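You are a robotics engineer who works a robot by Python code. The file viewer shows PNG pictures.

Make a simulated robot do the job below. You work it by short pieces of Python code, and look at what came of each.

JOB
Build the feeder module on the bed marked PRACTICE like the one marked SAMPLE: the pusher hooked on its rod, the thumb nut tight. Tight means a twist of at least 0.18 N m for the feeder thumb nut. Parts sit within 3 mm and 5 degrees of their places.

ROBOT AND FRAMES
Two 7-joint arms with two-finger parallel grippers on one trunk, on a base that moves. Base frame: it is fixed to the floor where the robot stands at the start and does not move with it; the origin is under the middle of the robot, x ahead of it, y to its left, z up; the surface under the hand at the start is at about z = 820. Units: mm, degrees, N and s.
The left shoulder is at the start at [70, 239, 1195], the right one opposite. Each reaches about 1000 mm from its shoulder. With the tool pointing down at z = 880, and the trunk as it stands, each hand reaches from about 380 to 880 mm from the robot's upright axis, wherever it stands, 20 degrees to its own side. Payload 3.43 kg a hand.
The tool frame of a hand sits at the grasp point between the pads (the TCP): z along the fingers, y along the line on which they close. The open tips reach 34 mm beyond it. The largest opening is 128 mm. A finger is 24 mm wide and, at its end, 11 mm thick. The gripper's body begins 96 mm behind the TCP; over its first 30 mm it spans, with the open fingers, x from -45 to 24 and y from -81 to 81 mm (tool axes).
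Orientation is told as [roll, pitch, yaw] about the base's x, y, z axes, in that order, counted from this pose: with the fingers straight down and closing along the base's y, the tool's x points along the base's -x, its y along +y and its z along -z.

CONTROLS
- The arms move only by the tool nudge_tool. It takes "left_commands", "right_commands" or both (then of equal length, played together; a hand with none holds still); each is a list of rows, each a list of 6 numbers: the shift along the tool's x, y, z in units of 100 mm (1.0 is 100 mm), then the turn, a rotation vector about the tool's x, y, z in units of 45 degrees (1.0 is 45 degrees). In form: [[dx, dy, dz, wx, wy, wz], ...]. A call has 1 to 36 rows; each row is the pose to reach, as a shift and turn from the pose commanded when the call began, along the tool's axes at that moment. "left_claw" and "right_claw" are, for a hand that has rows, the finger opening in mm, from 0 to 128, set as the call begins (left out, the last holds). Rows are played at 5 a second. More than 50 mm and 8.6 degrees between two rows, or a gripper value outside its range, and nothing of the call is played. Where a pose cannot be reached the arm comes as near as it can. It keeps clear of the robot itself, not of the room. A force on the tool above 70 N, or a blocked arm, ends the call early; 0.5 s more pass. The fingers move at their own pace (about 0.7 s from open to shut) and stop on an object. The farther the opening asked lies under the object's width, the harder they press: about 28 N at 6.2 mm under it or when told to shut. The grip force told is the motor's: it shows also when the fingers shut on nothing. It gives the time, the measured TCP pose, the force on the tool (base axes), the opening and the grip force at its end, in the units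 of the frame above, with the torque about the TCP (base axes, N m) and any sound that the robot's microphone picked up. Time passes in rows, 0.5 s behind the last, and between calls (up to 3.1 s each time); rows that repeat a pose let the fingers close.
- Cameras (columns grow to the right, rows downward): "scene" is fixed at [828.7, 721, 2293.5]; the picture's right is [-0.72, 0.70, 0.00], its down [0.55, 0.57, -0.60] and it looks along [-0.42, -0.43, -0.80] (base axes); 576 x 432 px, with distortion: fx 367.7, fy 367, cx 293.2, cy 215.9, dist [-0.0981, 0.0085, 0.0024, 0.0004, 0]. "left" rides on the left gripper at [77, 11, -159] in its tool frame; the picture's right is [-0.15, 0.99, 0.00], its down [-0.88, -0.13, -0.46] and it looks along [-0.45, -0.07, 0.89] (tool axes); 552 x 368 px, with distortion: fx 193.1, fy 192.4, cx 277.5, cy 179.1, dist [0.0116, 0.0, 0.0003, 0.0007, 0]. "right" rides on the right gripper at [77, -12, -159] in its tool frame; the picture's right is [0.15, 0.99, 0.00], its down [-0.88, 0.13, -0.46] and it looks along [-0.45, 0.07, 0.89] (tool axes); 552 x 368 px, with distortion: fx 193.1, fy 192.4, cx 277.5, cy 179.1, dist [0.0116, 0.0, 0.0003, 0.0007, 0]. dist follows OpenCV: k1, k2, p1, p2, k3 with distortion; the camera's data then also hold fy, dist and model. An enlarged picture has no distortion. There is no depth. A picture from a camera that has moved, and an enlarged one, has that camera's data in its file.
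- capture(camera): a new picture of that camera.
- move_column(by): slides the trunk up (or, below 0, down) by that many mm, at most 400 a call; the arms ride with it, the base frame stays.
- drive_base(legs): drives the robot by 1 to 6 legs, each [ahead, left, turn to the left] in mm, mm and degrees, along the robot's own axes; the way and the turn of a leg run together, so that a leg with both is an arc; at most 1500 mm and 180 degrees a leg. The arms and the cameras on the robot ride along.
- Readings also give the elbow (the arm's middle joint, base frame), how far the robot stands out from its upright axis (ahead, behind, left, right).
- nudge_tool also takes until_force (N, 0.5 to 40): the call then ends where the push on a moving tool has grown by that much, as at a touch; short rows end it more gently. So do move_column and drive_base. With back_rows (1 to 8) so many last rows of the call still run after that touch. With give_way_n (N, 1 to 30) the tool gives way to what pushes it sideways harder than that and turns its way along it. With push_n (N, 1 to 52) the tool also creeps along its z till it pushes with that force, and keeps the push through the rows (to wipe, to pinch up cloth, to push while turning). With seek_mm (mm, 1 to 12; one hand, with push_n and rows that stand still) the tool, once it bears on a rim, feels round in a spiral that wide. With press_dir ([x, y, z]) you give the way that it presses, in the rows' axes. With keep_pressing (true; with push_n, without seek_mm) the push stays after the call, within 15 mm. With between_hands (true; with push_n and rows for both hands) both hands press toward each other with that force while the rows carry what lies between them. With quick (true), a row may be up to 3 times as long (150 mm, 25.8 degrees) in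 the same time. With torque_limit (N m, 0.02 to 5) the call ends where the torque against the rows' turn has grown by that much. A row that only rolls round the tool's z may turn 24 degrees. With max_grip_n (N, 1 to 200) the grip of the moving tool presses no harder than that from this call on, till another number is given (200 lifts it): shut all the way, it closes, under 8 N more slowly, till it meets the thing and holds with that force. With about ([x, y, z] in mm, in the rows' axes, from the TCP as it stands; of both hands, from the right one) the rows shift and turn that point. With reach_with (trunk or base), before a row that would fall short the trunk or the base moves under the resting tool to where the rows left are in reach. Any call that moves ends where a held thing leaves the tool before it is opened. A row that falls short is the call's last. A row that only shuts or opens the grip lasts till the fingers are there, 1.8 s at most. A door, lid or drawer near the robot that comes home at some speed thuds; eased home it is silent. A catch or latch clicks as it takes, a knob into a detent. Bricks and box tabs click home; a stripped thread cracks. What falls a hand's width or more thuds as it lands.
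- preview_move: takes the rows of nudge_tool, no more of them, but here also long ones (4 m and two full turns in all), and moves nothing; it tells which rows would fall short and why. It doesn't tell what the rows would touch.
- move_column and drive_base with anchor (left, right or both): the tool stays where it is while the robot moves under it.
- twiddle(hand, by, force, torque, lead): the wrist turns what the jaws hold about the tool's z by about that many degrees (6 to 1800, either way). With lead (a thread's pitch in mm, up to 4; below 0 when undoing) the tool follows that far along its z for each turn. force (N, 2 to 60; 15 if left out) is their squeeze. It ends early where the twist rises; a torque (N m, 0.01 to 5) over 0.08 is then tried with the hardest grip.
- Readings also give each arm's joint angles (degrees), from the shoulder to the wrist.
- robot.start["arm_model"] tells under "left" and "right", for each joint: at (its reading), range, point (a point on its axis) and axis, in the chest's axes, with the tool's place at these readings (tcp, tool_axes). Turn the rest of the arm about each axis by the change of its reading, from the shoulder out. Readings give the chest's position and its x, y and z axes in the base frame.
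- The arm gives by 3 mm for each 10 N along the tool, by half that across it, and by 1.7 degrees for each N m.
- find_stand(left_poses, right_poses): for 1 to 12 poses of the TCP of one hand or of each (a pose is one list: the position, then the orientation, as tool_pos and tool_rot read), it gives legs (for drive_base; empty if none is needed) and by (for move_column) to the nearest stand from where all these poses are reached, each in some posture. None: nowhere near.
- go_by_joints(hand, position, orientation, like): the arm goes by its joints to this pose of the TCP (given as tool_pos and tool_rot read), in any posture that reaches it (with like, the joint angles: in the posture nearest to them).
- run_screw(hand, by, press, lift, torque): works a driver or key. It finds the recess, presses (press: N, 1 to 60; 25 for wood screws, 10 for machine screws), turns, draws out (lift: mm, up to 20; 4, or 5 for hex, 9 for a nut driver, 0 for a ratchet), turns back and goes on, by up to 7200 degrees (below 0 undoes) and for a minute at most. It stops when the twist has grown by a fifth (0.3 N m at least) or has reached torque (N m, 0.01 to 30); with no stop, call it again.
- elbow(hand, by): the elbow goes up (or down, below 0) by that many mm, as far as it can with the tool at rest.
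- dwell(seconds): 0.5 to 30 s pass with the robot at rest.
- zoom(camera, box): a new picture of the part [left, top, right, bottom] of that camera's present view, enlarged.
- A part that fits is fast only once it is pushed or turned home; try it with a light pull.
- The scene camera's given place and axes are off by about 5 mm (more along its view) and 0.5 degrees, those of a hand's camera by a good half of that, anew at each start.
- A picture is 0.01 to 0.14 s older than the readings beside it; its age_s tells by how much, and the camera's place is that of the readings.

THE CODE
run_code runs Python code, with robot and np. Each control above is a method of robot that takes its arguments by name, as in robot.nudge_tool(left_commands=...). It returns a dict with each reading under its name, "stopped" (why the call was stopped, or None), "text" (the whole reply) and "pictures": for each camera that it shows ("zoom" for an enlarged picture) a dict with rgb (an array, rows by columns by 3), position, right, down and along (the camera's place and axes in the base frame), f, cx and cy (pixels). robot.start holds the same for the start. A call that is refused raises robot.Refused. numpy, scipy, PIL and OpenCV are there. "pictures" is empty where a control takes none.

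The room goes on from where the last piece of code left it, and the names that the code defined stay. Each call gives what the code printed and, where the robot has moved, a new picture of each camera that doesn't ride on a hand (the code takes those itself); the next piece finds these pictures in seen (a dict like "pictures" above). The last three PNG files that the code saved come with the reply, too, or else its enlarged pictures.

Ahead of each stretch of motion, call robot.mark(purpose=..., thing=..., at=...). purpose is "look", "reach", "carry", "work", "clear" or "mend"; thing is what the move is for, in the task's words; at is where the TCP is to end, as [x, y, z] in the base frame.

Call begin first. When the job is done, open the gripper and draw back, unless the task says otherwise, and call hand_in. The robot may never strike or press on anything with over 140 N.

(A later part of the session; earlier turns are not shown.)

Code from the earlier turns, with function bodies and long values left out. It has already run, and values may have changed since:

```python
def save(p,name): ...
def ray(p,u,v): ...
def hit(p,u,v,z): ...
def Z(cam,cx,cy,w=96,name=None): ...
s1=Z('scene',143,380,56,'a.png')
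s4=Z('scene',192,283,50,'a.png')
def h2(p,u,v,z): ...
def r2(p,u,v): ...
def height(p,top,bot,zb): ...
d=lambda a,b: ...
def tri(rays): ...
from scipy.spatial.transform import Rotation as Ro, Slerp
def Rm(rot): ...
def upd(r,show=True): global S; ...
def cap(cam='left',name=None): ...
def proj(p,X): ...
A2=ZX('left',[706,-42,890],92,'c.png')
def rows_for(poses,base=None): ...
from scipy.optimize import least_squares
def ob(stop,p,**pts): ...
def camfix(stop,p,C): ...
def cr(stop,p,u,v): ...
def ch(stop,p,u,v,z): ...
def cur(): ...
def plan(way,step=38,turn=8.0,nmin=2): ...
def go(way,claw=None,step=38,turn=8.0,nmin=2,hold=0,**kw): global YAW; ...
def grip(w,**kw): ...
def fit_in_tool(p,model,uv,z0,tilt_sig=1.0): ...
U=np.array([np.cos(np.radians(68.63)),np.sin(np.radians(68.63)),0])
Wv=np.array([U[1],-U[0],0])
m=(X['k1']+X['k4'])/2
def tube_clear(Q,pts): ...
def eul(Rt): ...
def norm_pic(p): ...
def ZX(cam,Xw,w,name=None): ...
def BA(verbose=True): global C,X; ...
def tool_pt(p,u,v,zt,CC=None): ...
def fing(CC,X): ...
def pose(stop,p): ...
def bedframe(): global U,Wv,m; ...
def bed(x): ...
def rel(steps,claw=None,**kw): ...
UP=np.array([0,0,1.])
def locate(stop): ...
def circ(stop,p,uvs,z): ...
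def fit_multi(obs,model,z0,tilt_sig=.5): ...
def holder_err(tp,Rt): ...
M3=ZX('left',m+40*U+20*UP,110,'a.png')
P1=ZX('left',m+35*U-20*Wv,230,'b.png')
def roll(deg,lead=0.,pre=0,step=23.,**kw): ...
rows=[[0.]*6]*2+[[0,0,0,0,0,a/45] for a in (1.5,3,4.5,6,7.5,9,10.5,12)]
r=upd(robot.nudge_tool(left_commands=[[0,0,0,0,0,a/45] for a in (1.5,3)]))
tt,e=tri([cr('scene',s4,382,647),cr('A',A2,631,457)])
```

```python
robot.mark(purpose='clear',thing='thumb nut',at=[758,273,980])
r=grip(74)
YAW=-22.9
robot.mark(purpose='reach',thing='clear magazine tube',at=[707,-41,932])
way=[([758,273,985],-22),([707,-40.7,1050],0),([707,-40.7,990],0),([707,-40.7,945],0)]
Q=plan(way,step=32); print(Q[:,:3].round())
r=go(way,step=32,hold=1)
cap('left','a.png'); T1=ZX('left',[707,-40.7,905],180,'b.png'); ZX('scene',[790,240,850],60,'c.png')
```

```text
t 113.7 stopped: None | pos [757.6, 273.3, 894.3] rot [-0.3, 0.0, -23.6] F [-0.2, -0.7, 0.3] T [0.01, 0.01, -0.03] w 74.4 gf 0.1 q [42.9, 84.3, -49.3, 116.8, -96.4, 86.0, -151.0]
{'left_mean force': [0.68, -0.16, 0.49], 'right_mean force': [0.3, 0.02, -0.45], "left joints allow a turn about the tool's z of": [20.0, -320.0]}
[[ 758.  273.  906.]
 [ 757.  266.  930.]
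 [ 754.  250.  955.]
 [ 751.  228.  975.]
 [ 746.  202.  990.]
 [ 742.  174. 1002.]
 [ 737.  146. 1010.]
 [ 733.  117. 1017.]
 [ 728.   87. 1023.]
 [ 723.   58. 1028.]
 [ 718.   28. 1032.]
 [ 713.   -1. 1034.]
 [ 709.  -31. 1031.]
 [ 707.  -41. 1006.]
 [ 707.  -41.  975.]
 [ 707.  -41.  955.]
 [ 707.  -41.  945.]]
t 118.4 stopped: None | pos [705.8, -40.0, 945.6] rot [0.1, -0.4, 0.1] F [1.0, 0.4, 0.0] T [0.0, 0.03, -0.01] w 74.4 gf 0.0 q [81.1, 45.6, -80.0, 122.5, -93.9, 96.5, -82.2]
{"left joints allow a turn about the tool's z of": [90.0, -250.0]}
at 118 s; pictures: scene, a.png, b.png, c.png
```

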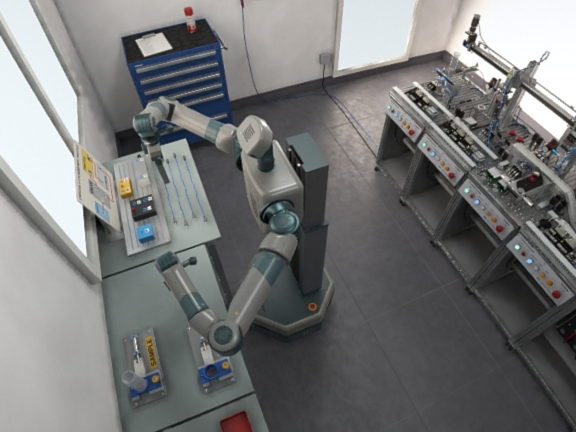

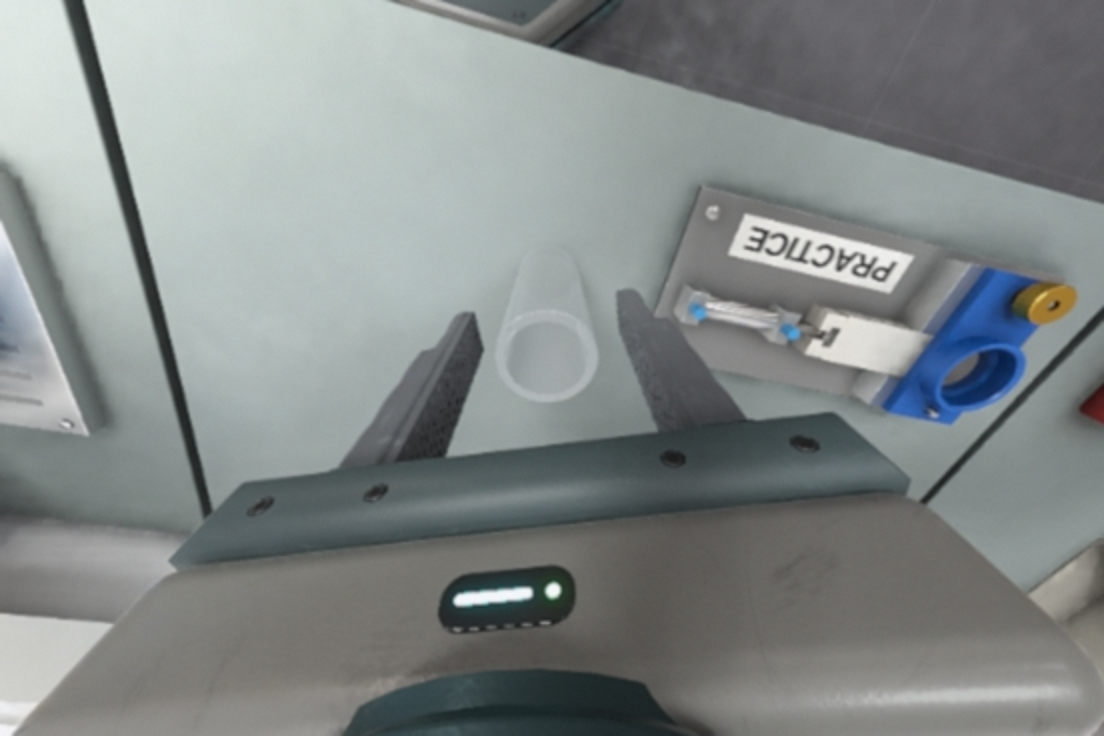

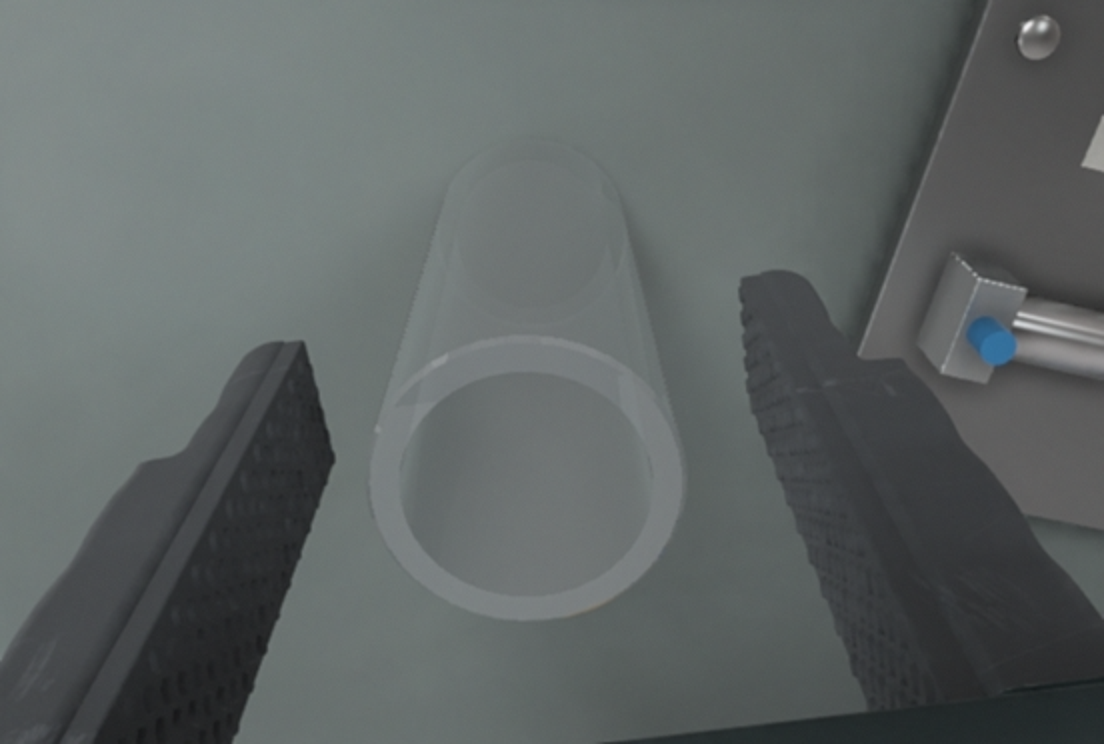

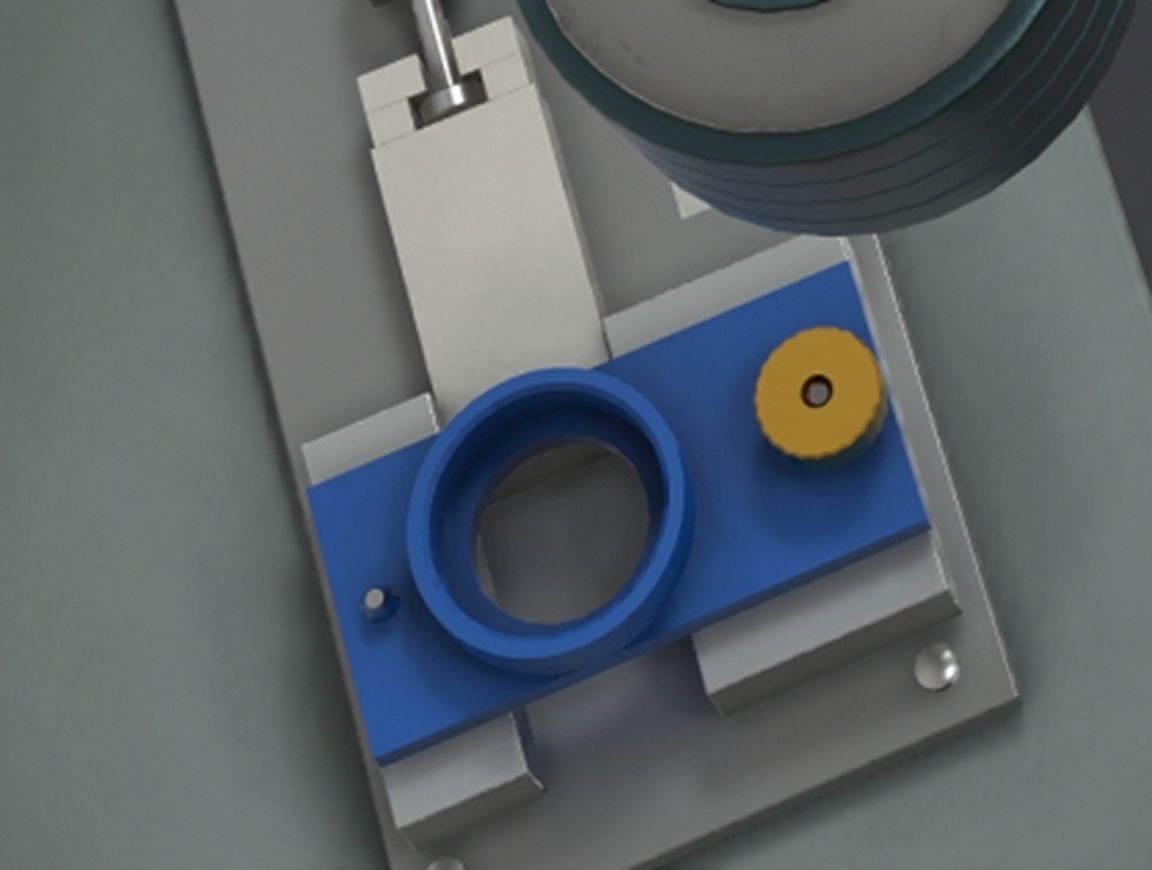

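```python
def circ_t(p,uvs,z):
    P=np.array([tool_pt(p,*uv,z) for uv in uvs])[:,:2]
    return least_squares(lambda x:np.linalg.norm(P-x[:2],axis=1)-x[2],np.r_[P.mean(0),10]).x
zt=T1['tp'][2]-951.1
c=circ_t(T1,[(369,478),(685,478),(527,335),(527,621)],zt); print(zt,c,T1['tr'])
Rt=Rm(T1['tr']); dp=Rt@[c[0],c[1]+.25,0]; dp[2]=0; dr=Ro.from_matrix(Rm([0,0,0])@Rt.T).as_rotvec(degrees=True)*.7
r=rel([(dp*.6-5*UP,dr*.6),(dp-10*UP,dr),(dp-13*UP,dr)])
r=grip(0)
T2=ZX('left',[707,-40.7,905],180,'b.png')
```

```text
-5.35290522068874 [-1.73 -0.47 23.22] [ 0.15 -0.4   0.06]
t 119.3 stopped: None | pos [707.5, -41.6, 931.0] rot [0.1, -0.1, 0.0] F [0.4, -0.1, 0.6] T [0.0, 0.01, -0.01] w 74.4 gf 0.1 q [79.7, 45.7, -80.5, 121.8, -95.2, 95.4, -83.0]
{"left joints allow a turn about the tool's z of": [90.0, -250.0]}
t 120.4 stopped: None | pos [707.8, -41.5, 931.0] rot [0.1, 0.0, 0.0] F [0.5, 0.3, -0.5] T [0.02, 0.02, 0.01] w 46.6 gf 28.0 q [79.7, 45.7, -80.5, 121.7, -95.1, 95.5, -83.2]
{'left_mean force': [0.17, 0.02, 0.29], 'right_mean force': [0.25, -0.26, -0.15], "left joints allow a turn about the tool's z of": [90.0, -250.0]}
at 120 s; pictures: scene, b.png
```

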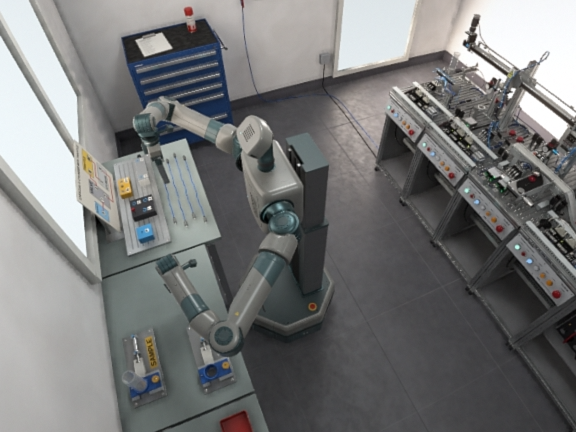

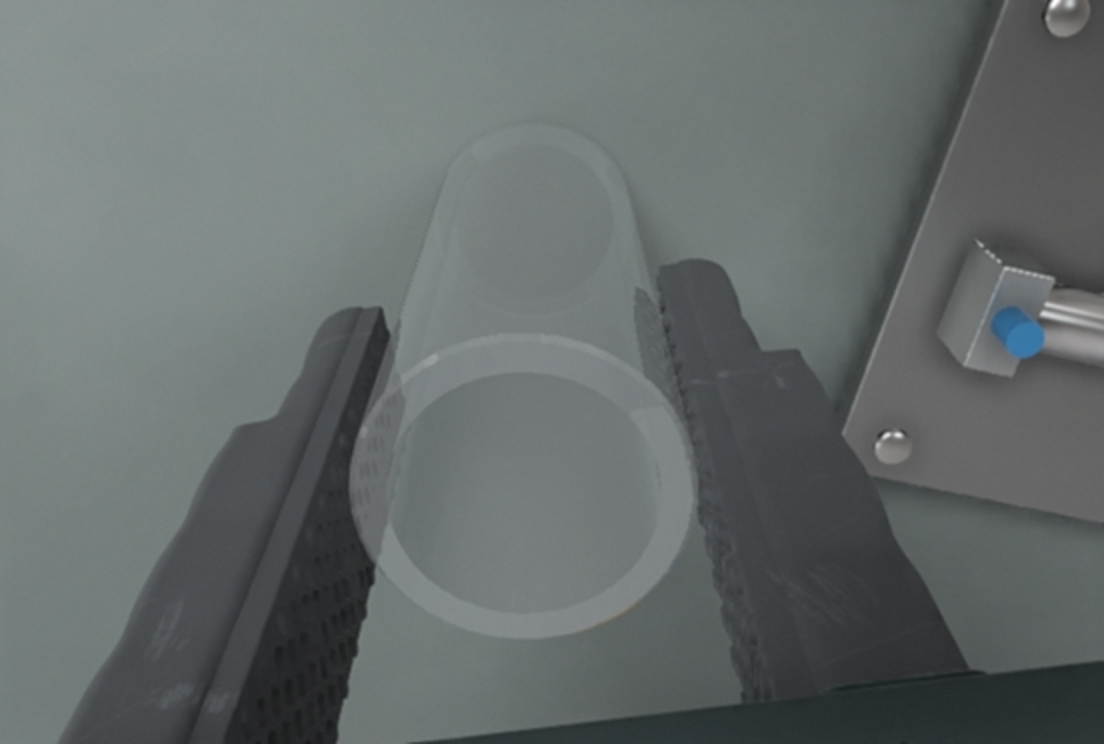

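```python
zt=T2['tp'][2]-951.1
ct=circ_t(T2,[(349,488),(698,484),(524,333),(524,639)],zt); cb=circ_t(T2,[(441,190),(470,146),(536,123),(600,146),(628,190)],zt+134.2); print(zt,ct,cb)
ro=circ('M',M3,[(257,365),(802,345),(545,77),(515,644)],868.2); rp=circ('P',P1,[(284,320),(561,345),(420,195),(430,475)],868.2); print(ro,rp)
RC=np.r_[(ro[:2]+rp[:2])/2,868.2]; print(bed(RC))
tb=np.r_[cb[:2],zt+134.2]; tg=RC-Rm([0,0,0])@tb+9*UP; print(tg)
robot.mark(purpose='carry',thing='clear magazine tube',at=[float(tg[0]),float(tg[1]),968])
r=go([([708,-41,1020],0),([tg[0],tg[1],1045],0),(tg,0)],step=34,hold=1)
V1=ZX('left',RC-10*U,130,'a.png'); V2=ZX('left',RC+50*UP-20*U,200,'b.png'); V3=ZX('scene',RC,50,'c.png')
```

```text
-19.78283821111836 [ 0.76 -0.26 23.36] [ 0.69  0.22 23.06]
[811.32 252.14  28.08] [811.6  251.95  27.74]
[ 39.31  -0.07 868.2 ]
[812.15 251.83 991.62]
t 124.4 stopped: None | pos [812.9, 252.3, 991.1] rot [-0.1, 0.1, 0.0] F [0.1, 0.5, -1.7] T [-0.01, 0.0, 0.02] w 46.6 gf 28.3 q [79.7, 78.1, -72.4, 107.7, -89.7, 97.8, -129.1]
{"left joints allow a turn about the tool's z of": [40.0, -300.0]}
at 124 s; pictures: scene, a.png, b.png, c.png
```

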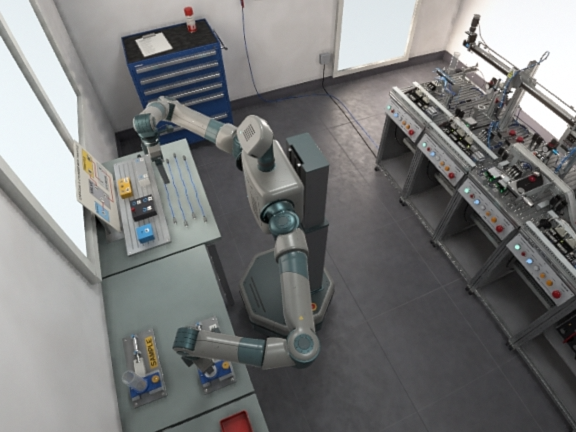

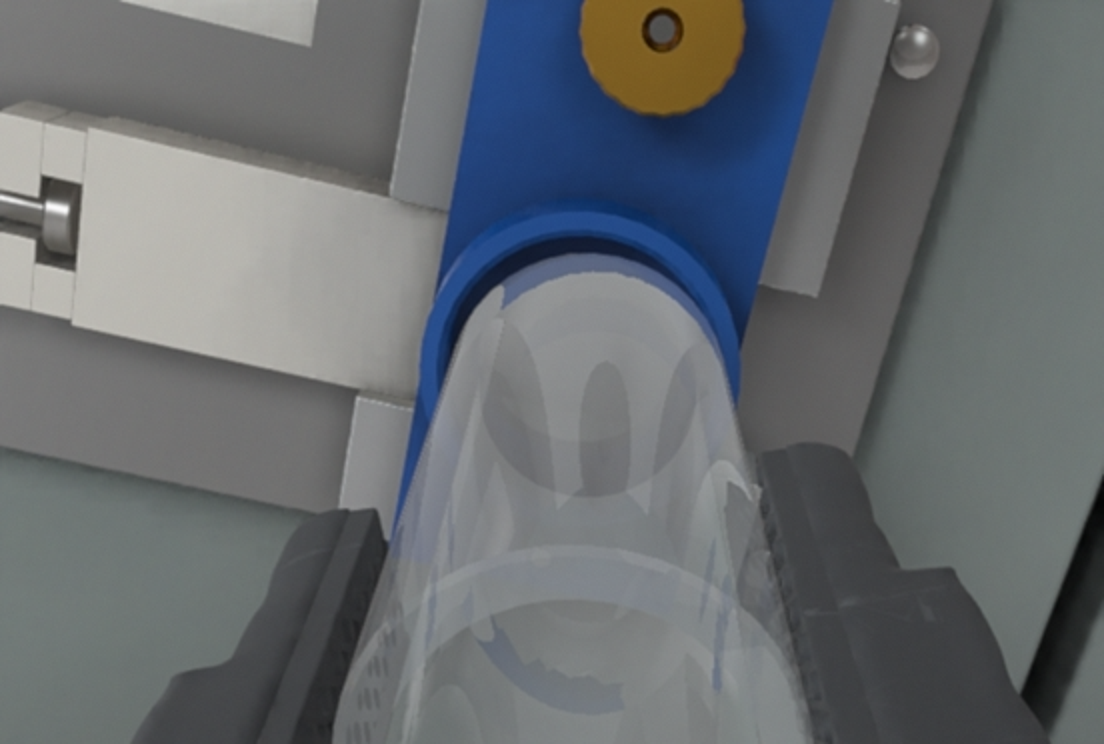

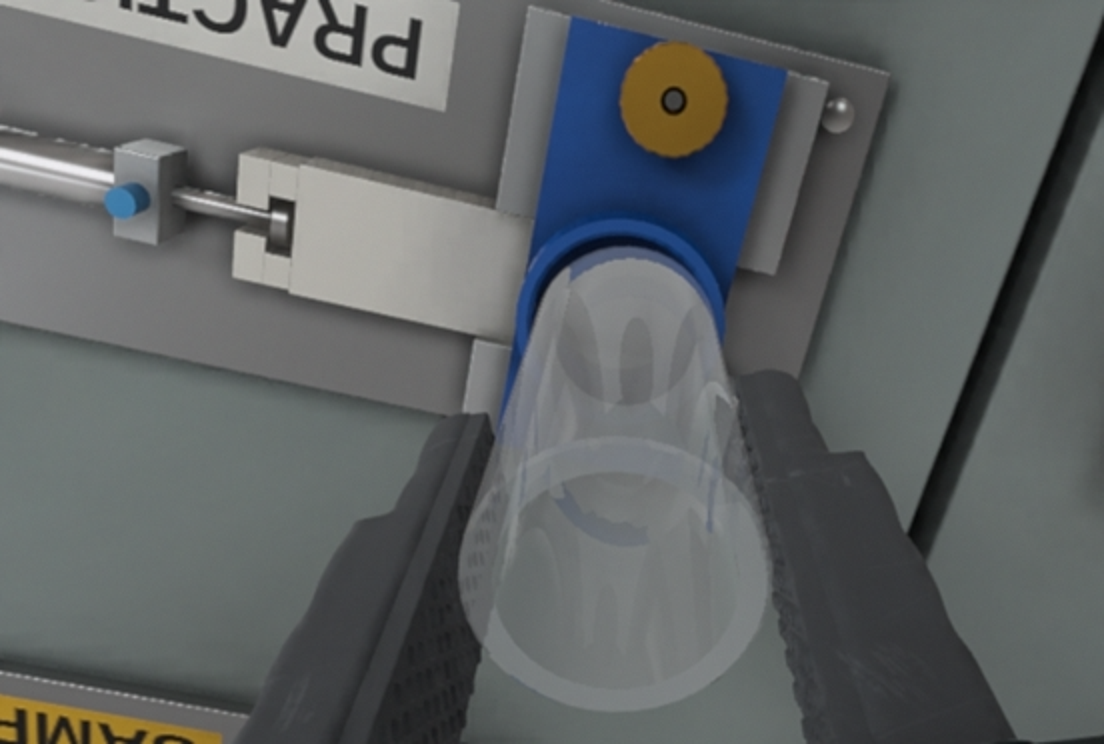

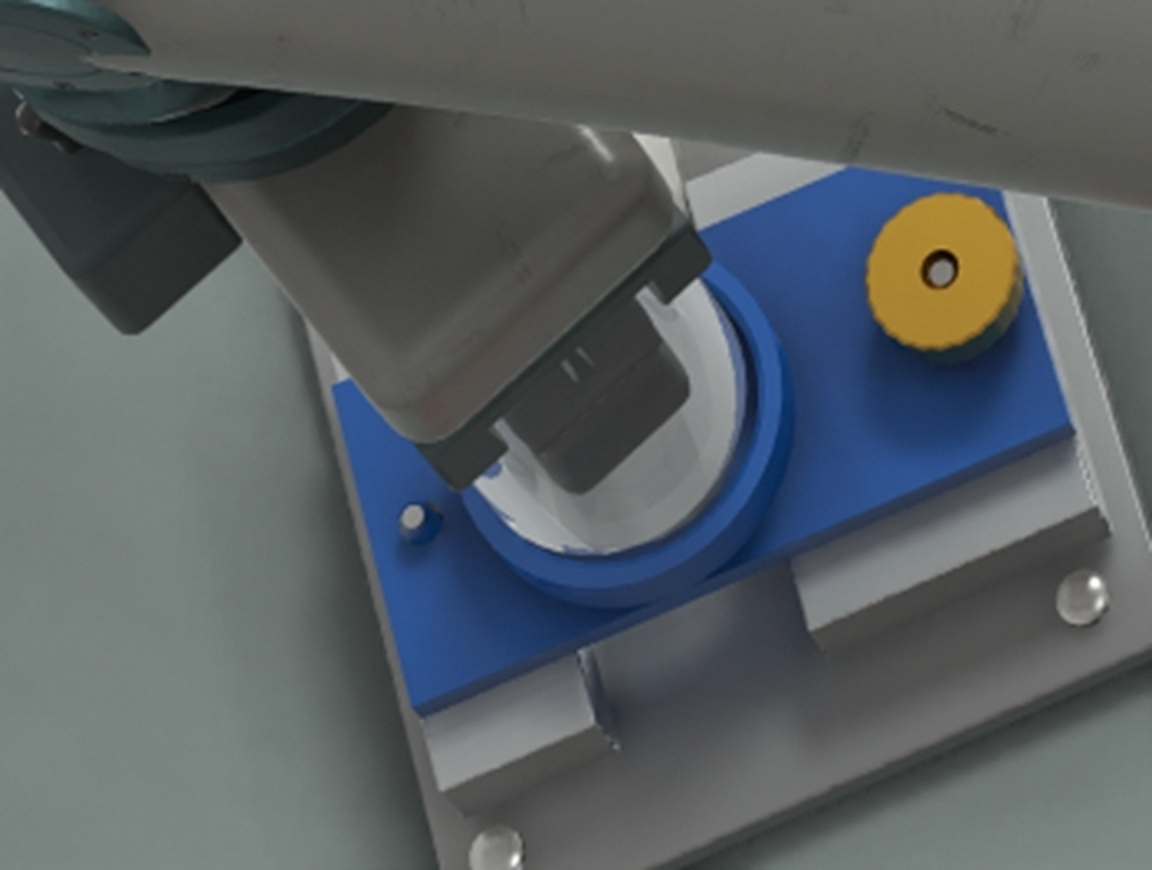

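```python
from scipy.ndimage import map_coordinates
ob('V',V1,k4=(390,196),k7=(819,297),k1=(357,394),L4=(312,46),stud=(663,29)); ob('V',V2,k5=(529,6),k6=(828,81),port=(121,202))
tp,Rt=locate('V'); b=tp+Rt@tb; print('bottom by grip',b-RC)
def cproj(stop,p,Xw):
    o,Rc=camfix(stop,p,C); return proj(p,p['position']+(np.asarray(Xw)-o)@Rc)
def edgefit(stop,p,c,r,z,angs,rfix=None):
    im=p['rgb'][...,0].astype(float); P=[]
    for a in np.radians(angs):
        e=np.array([np.cos(a),np.sin(a),0]); rs=np.linspace(r-2.2,r+2.2,89); uv=cproj(stop,p,np.r_[c[:2],z]+rs[:,None]*e)
        g=np.gradient(map_coordinates(im,[uv[:,1],uv[:,0]],order=3)); P.append(c[:2]+rs[np.argmin(g)]*e[:2])
    P=np.array(P); so=least_squares(lambda x:np.linalg.norm(P-x[:2],axis=1)-(rfix or x[2]),np.r_[c[:2],r],loss='cauchy',f_scale=.15); return so.x, np.median(np.abs(so.fun))
for rf in (23.2,None):
    x,e=edgefit('V',V1,b,23.2,b[2],np.arange(112,248,4),rf); print('hand',x[:2]-RC[:2],x[2],e)
    x,e=edgefit('scene',V3,b,23.2,b[2],np.arange(10,180,4),rf); print('scene',x[:2]-RC[:2],x[2],e)
print('scene check stud',ch('scene',V3,941,272,X['stud'][2])-X['stud'],'pin',ch('scene',V3,413,518,X['pin'][2])-X['pin'])
print('ring here',circ('V',V1,[(420,368),(447,281),(510,227),(585,211),(665,233),(720,287),(741,365)],868.2)-np.r_[RC[:2],0])
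```

```text
V corr [ 0.33  0.65 -0.09 -0.02 -0.1   0.03] cost 13.5 tool [812.72 253.32 991.31] [-0.04  0.02 -0.01]
bottom by grip [0.52 1.42 8.69]
hand [0.43 1.  ] 23.2 0.06787910956481369
scene [1.02 1.31] 23.2 0.16026258722856923
hand [0.77 1.1 ] 23.519858996023828 0.04422275776350837
scene [0.84 0.87] 23.605369317763014 0.09517309368333571
scene check stud [ 0.37 -0.23  0.  ] pin [0.53 0.15 0.  ]
ring here [-0.08  0.24 28.07]
at 124 s; pictures: none, as the robot has not moved
```

```python
dp=np.array([-.7,-.95,0])
r=rel([(dp-z*UP,0) for z in [2,4.5,6.5,8,9.5,11,12.5,14,16,18,20,22,23.5,25,26.5,28]],until_force=6)
W1=ZX('left',RC-10*U,130,'a.png'); W3=ZX('scene',RC,50,'c.png')
```

```text
t 128.2 stopped: stopped in row 16 (left hand): the force on the tool changed by as much as was asked; the commanded pose now lies on the row's line, as far along as the tool got | pos [811.2, 250.1, 968.7] rot [0.0, -0.1, 0.0] F [1.5, -0.4, 1.0] T [-0.06, -0.03, -0.01] w 46.6 gf 28.0 q [77.2, 78.5, -73.1, 108.4, -91.1, 94.8, -128.9]
{"left joints allow a turn about the tool's z of": [40.0, -300.0], 'stopped in row 16 (left hand)': "the force on the tool changed by as much as was asked; the commanded pose now lies on the row's line, as far along as the tool got"}
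at 128 s; pictures: scene, a.png, c.png
```

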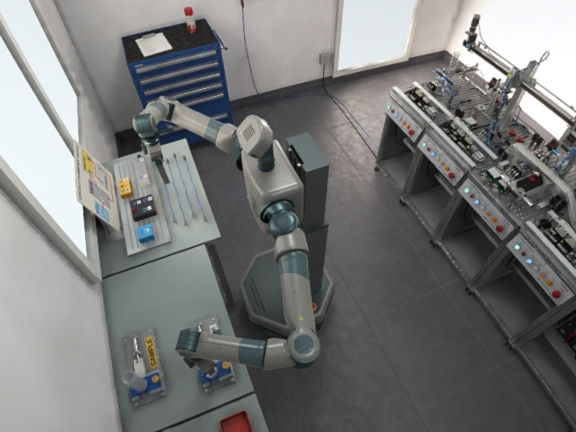

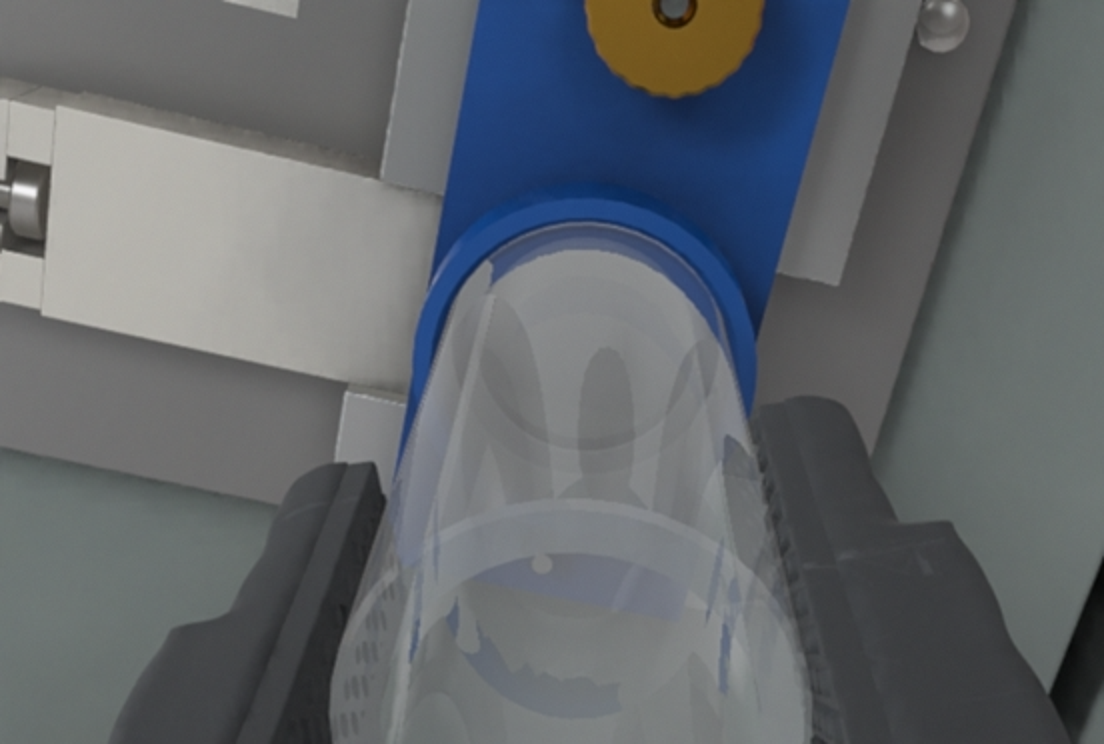

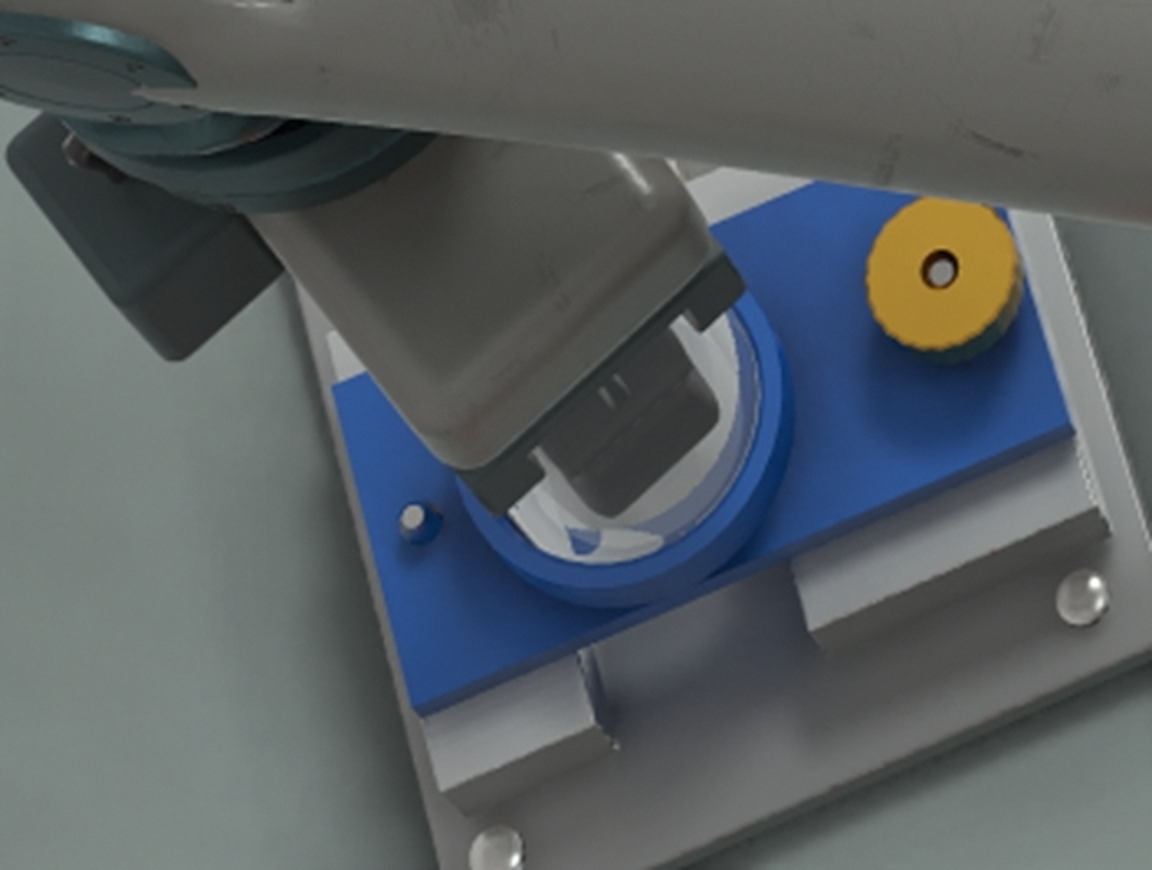

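```python
robot.mark(purpose='work',thing='clear magazine tube',at=[812,251,968])
r=rel([(-z*UP,0) for z in [1.5,3,4.5,5.5]])
print(r['text'][-400:])
W2=ZX('left',RC+50*UP-20*U,200,'b.png')
```

```text
t 129.2 stopped: None | pos [811.0, 250.0, 968.7] rot [0.0, -0.1, 0.0] F [0.6, 2.8, 12.2] T [0.04, 0.04, -0.03] w 46.6 gf 27.7 q [77.1, 78.3, -73.1, 108.1, -91.2, 94.8, -129.0]
{"left joints allow a turn about the tool's z of": [40.0, -300.0]}
0.4, 53.8, -62.9, 123.3, -63.5, 115.0, -103.0]
right_elbow: [264.9, -697.9, 1258.9]
left joints allow a turn about the tool's z of: [40.0, -300.0]
trunk travel left (down, up): [-675.0, 265.0]
robot x, y, heading: [158.1, -47.5, -21.9]
stands out: [550.0, 299.0, 727.0, 647.0]
chest position: [161.3, -46.8, 1195.3]
chest axes: [[0.9294, -0.369, -0.0021], [0.369, 0.9294, 0.0], [0.002, -0.0008, 1.0]]
at 129 s; pictures: scene, b.png
```

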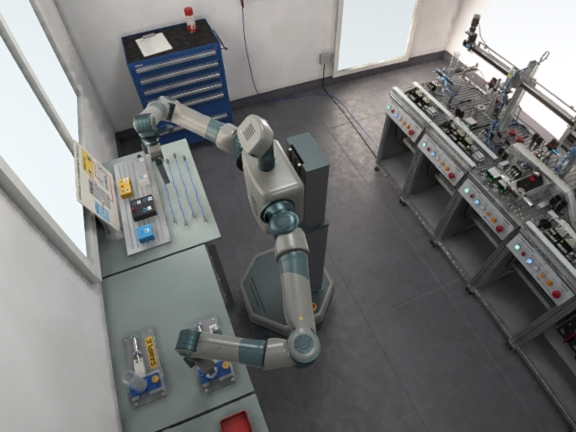

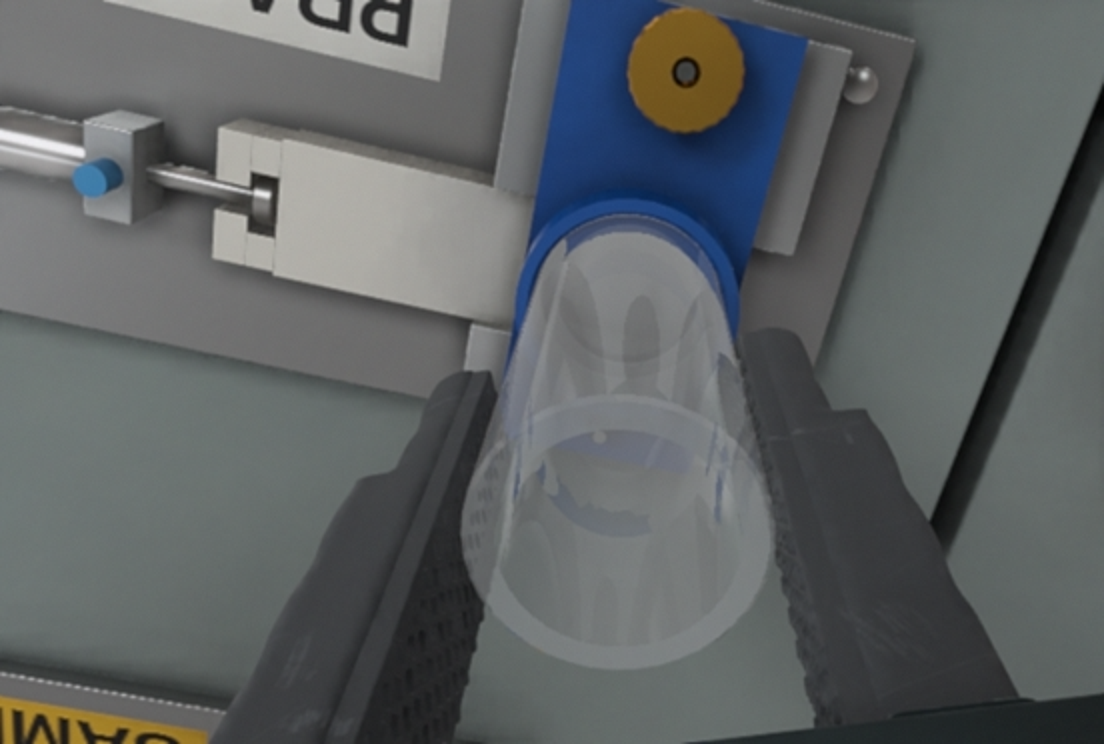

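```python
robot.mark(purpose='clear',thing='clear magazine tube',at=[690,110,1068])
r=rel([(4*UP,0),(4*UP,0)],claw=90)
r=go([([811,251,1045],0),([800,238,1068],0),([690,110,1068],0)],step=30)
cap('left','a.png'); Y1=ZX('left',RC+40*UP-30*U,190,'b.png'); Y2=ZX('scene',[890,150,880],150,'c.png')
```

```text
t 130.2 stopped: None | pos [812.0, 251.1, 966.7] rot [-0.1, -0.1, 0.0] F [0.4, 0.1, -0.5] T [0.03, 0.01, 0.01] w 90.0 gf 0.2 q [76.9, 78.4, -73.1, 108.3, -91.3, 94.5, -128.9]
{"left joints allow a turn about the tool's z of": [40.0, -300.0]}
t 132.9 stopped: None | pos [689.2, 110.6, 1067.9] rot [0.0, -0.2, 0.0] F [0.0, 0.3, 0.3] T [0.0, 0.0, 0.02] w 90.0 gf 0.1 q [88.5, 66.2, -67.4, 130.0, -76.7, 106.5, -92.8]
{"left joints allow a turn about the tool's z of": [80.0, -260.0]}
at 133 s; pictures: scene, a.png, b.png, c.png
```

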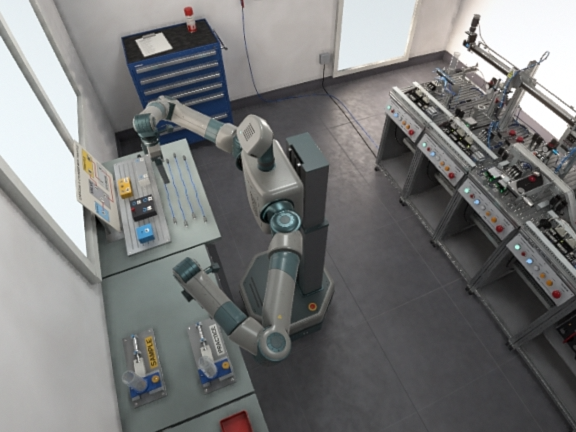

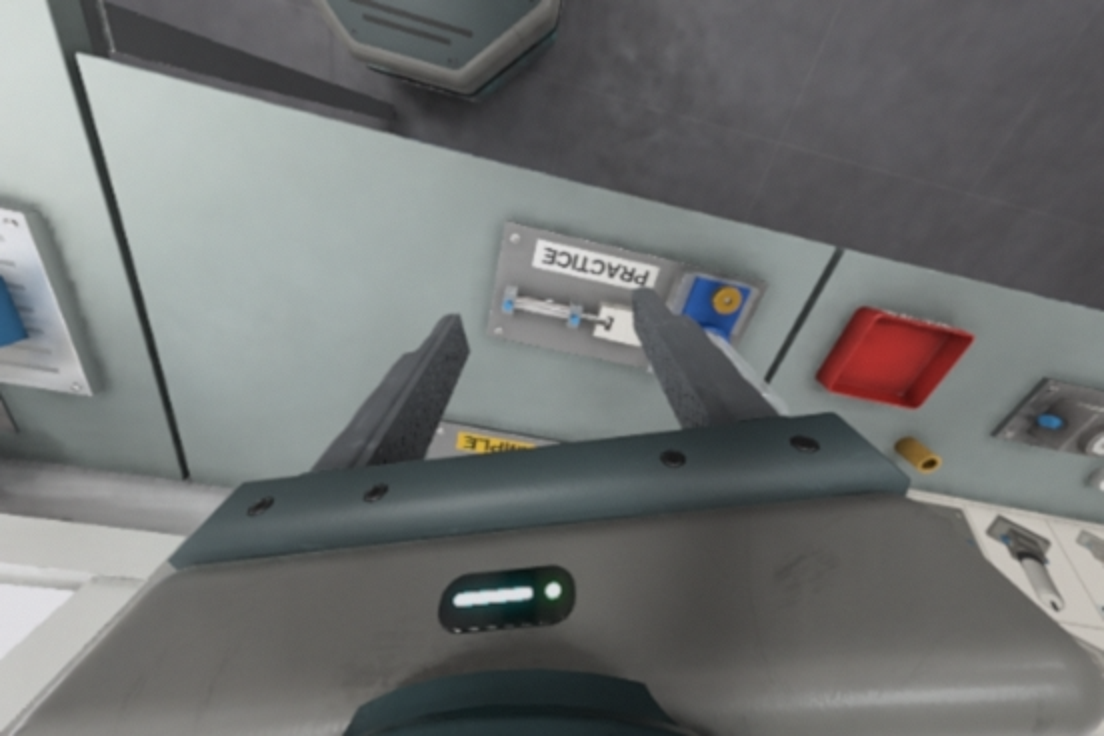

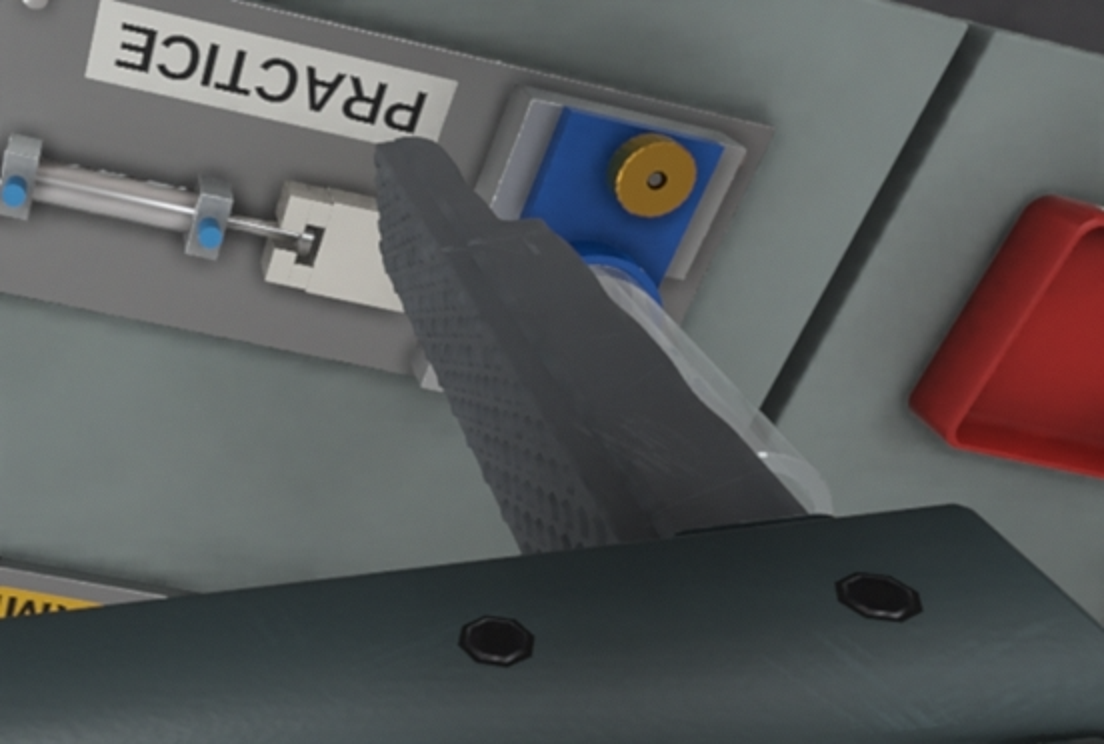

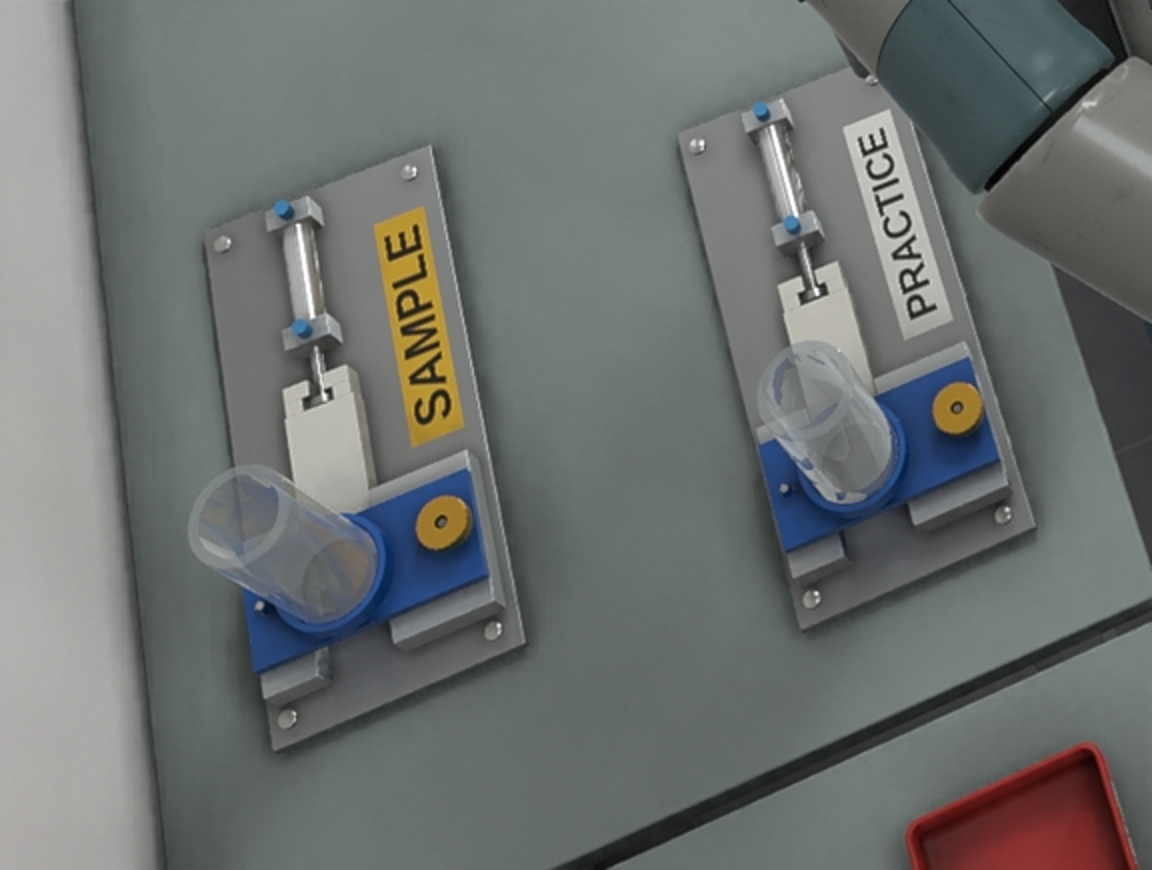

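```python
def relb(k,uv,z):
    d=ch('scene',Y2,*uv,z)-ch('scene',Y2,*k,m[2]); return np.array([d@U,d@Wv])
ks=(468,450);kp=(965,342)
for n_,a,b,z in [('pusher corner',(283,389),(777,282),843.5),('pusher corner 2',(346,365),(836,261),843.5),('holder corner',(253,668),(786,548),853.7),('nut',(441,521),(957,407),871.7),('tube top',(239,517),(806,390),988)]:
    print(n_,relb(ks,a,z),relb(kp,b,z))
Y3=ZX('scene',[795,225,880],64,'a.png')
```

```text
pusher corner [-71.61  87.23] [-72.58  86.73]
pusher corner 2 [-71.    53.86] [-70.95  53.66]
holder corner [ 65.4  117.19] [ 65.85 114.64]
nut [38.89 12.82] [38.9  11.83]
tube top [39.73 71.02] [38.54 68.87]
at 133 s; pictures: a.png
```

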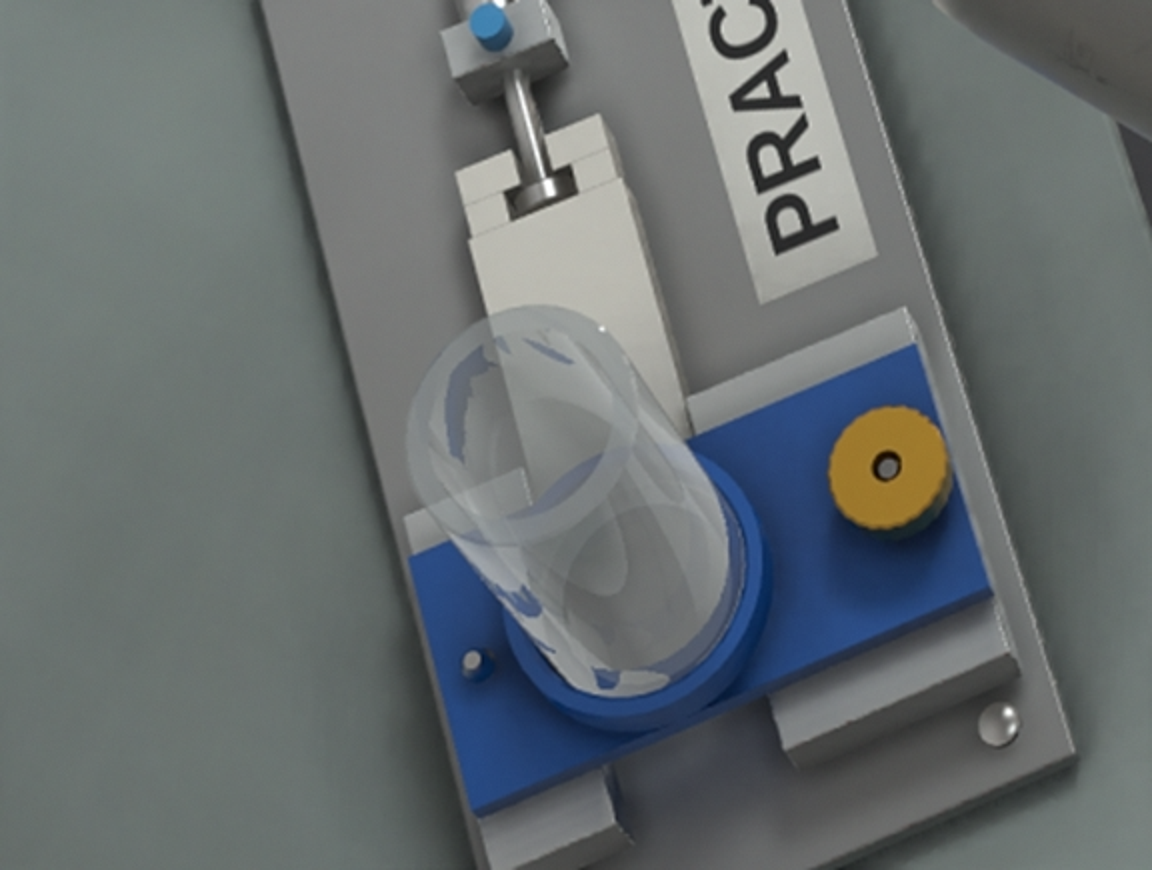

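```python
def relp(p,k,uv,z):
    d=ch('scene',p,*uv,z)-ch('scene',p,*k,m[2]); return np.array([d@U,d@Wv])
for n_,a,b,z in [('pusher corner',(411,48),(455,173),843.5),('holder corner',(336,787),(474,811),853.7),('holder corner 2',(891,254),(914,344),853.7),('nut',(825,394),(886,466),871.7),('pin',(351,616),(471,661),860.8),('tube top',(298,379),(521,425),988)]:
    print(n_,relp(Y3,(907,307),b,z)-relp(s1,(890,207),a,z))
```

```text
pusher corner [0.85 0.9 ]
holder corner [-0.51 -0.32]
holder corner 2 [-1.03  0.86]
nut [-0.29  0.56]
pin [-0.76  0.81]
tube top [-0.94  0.02]
at 133 s; pictures: none, as the robot has not moved
```

Request:
hand_in()

```text
Handed in.
```

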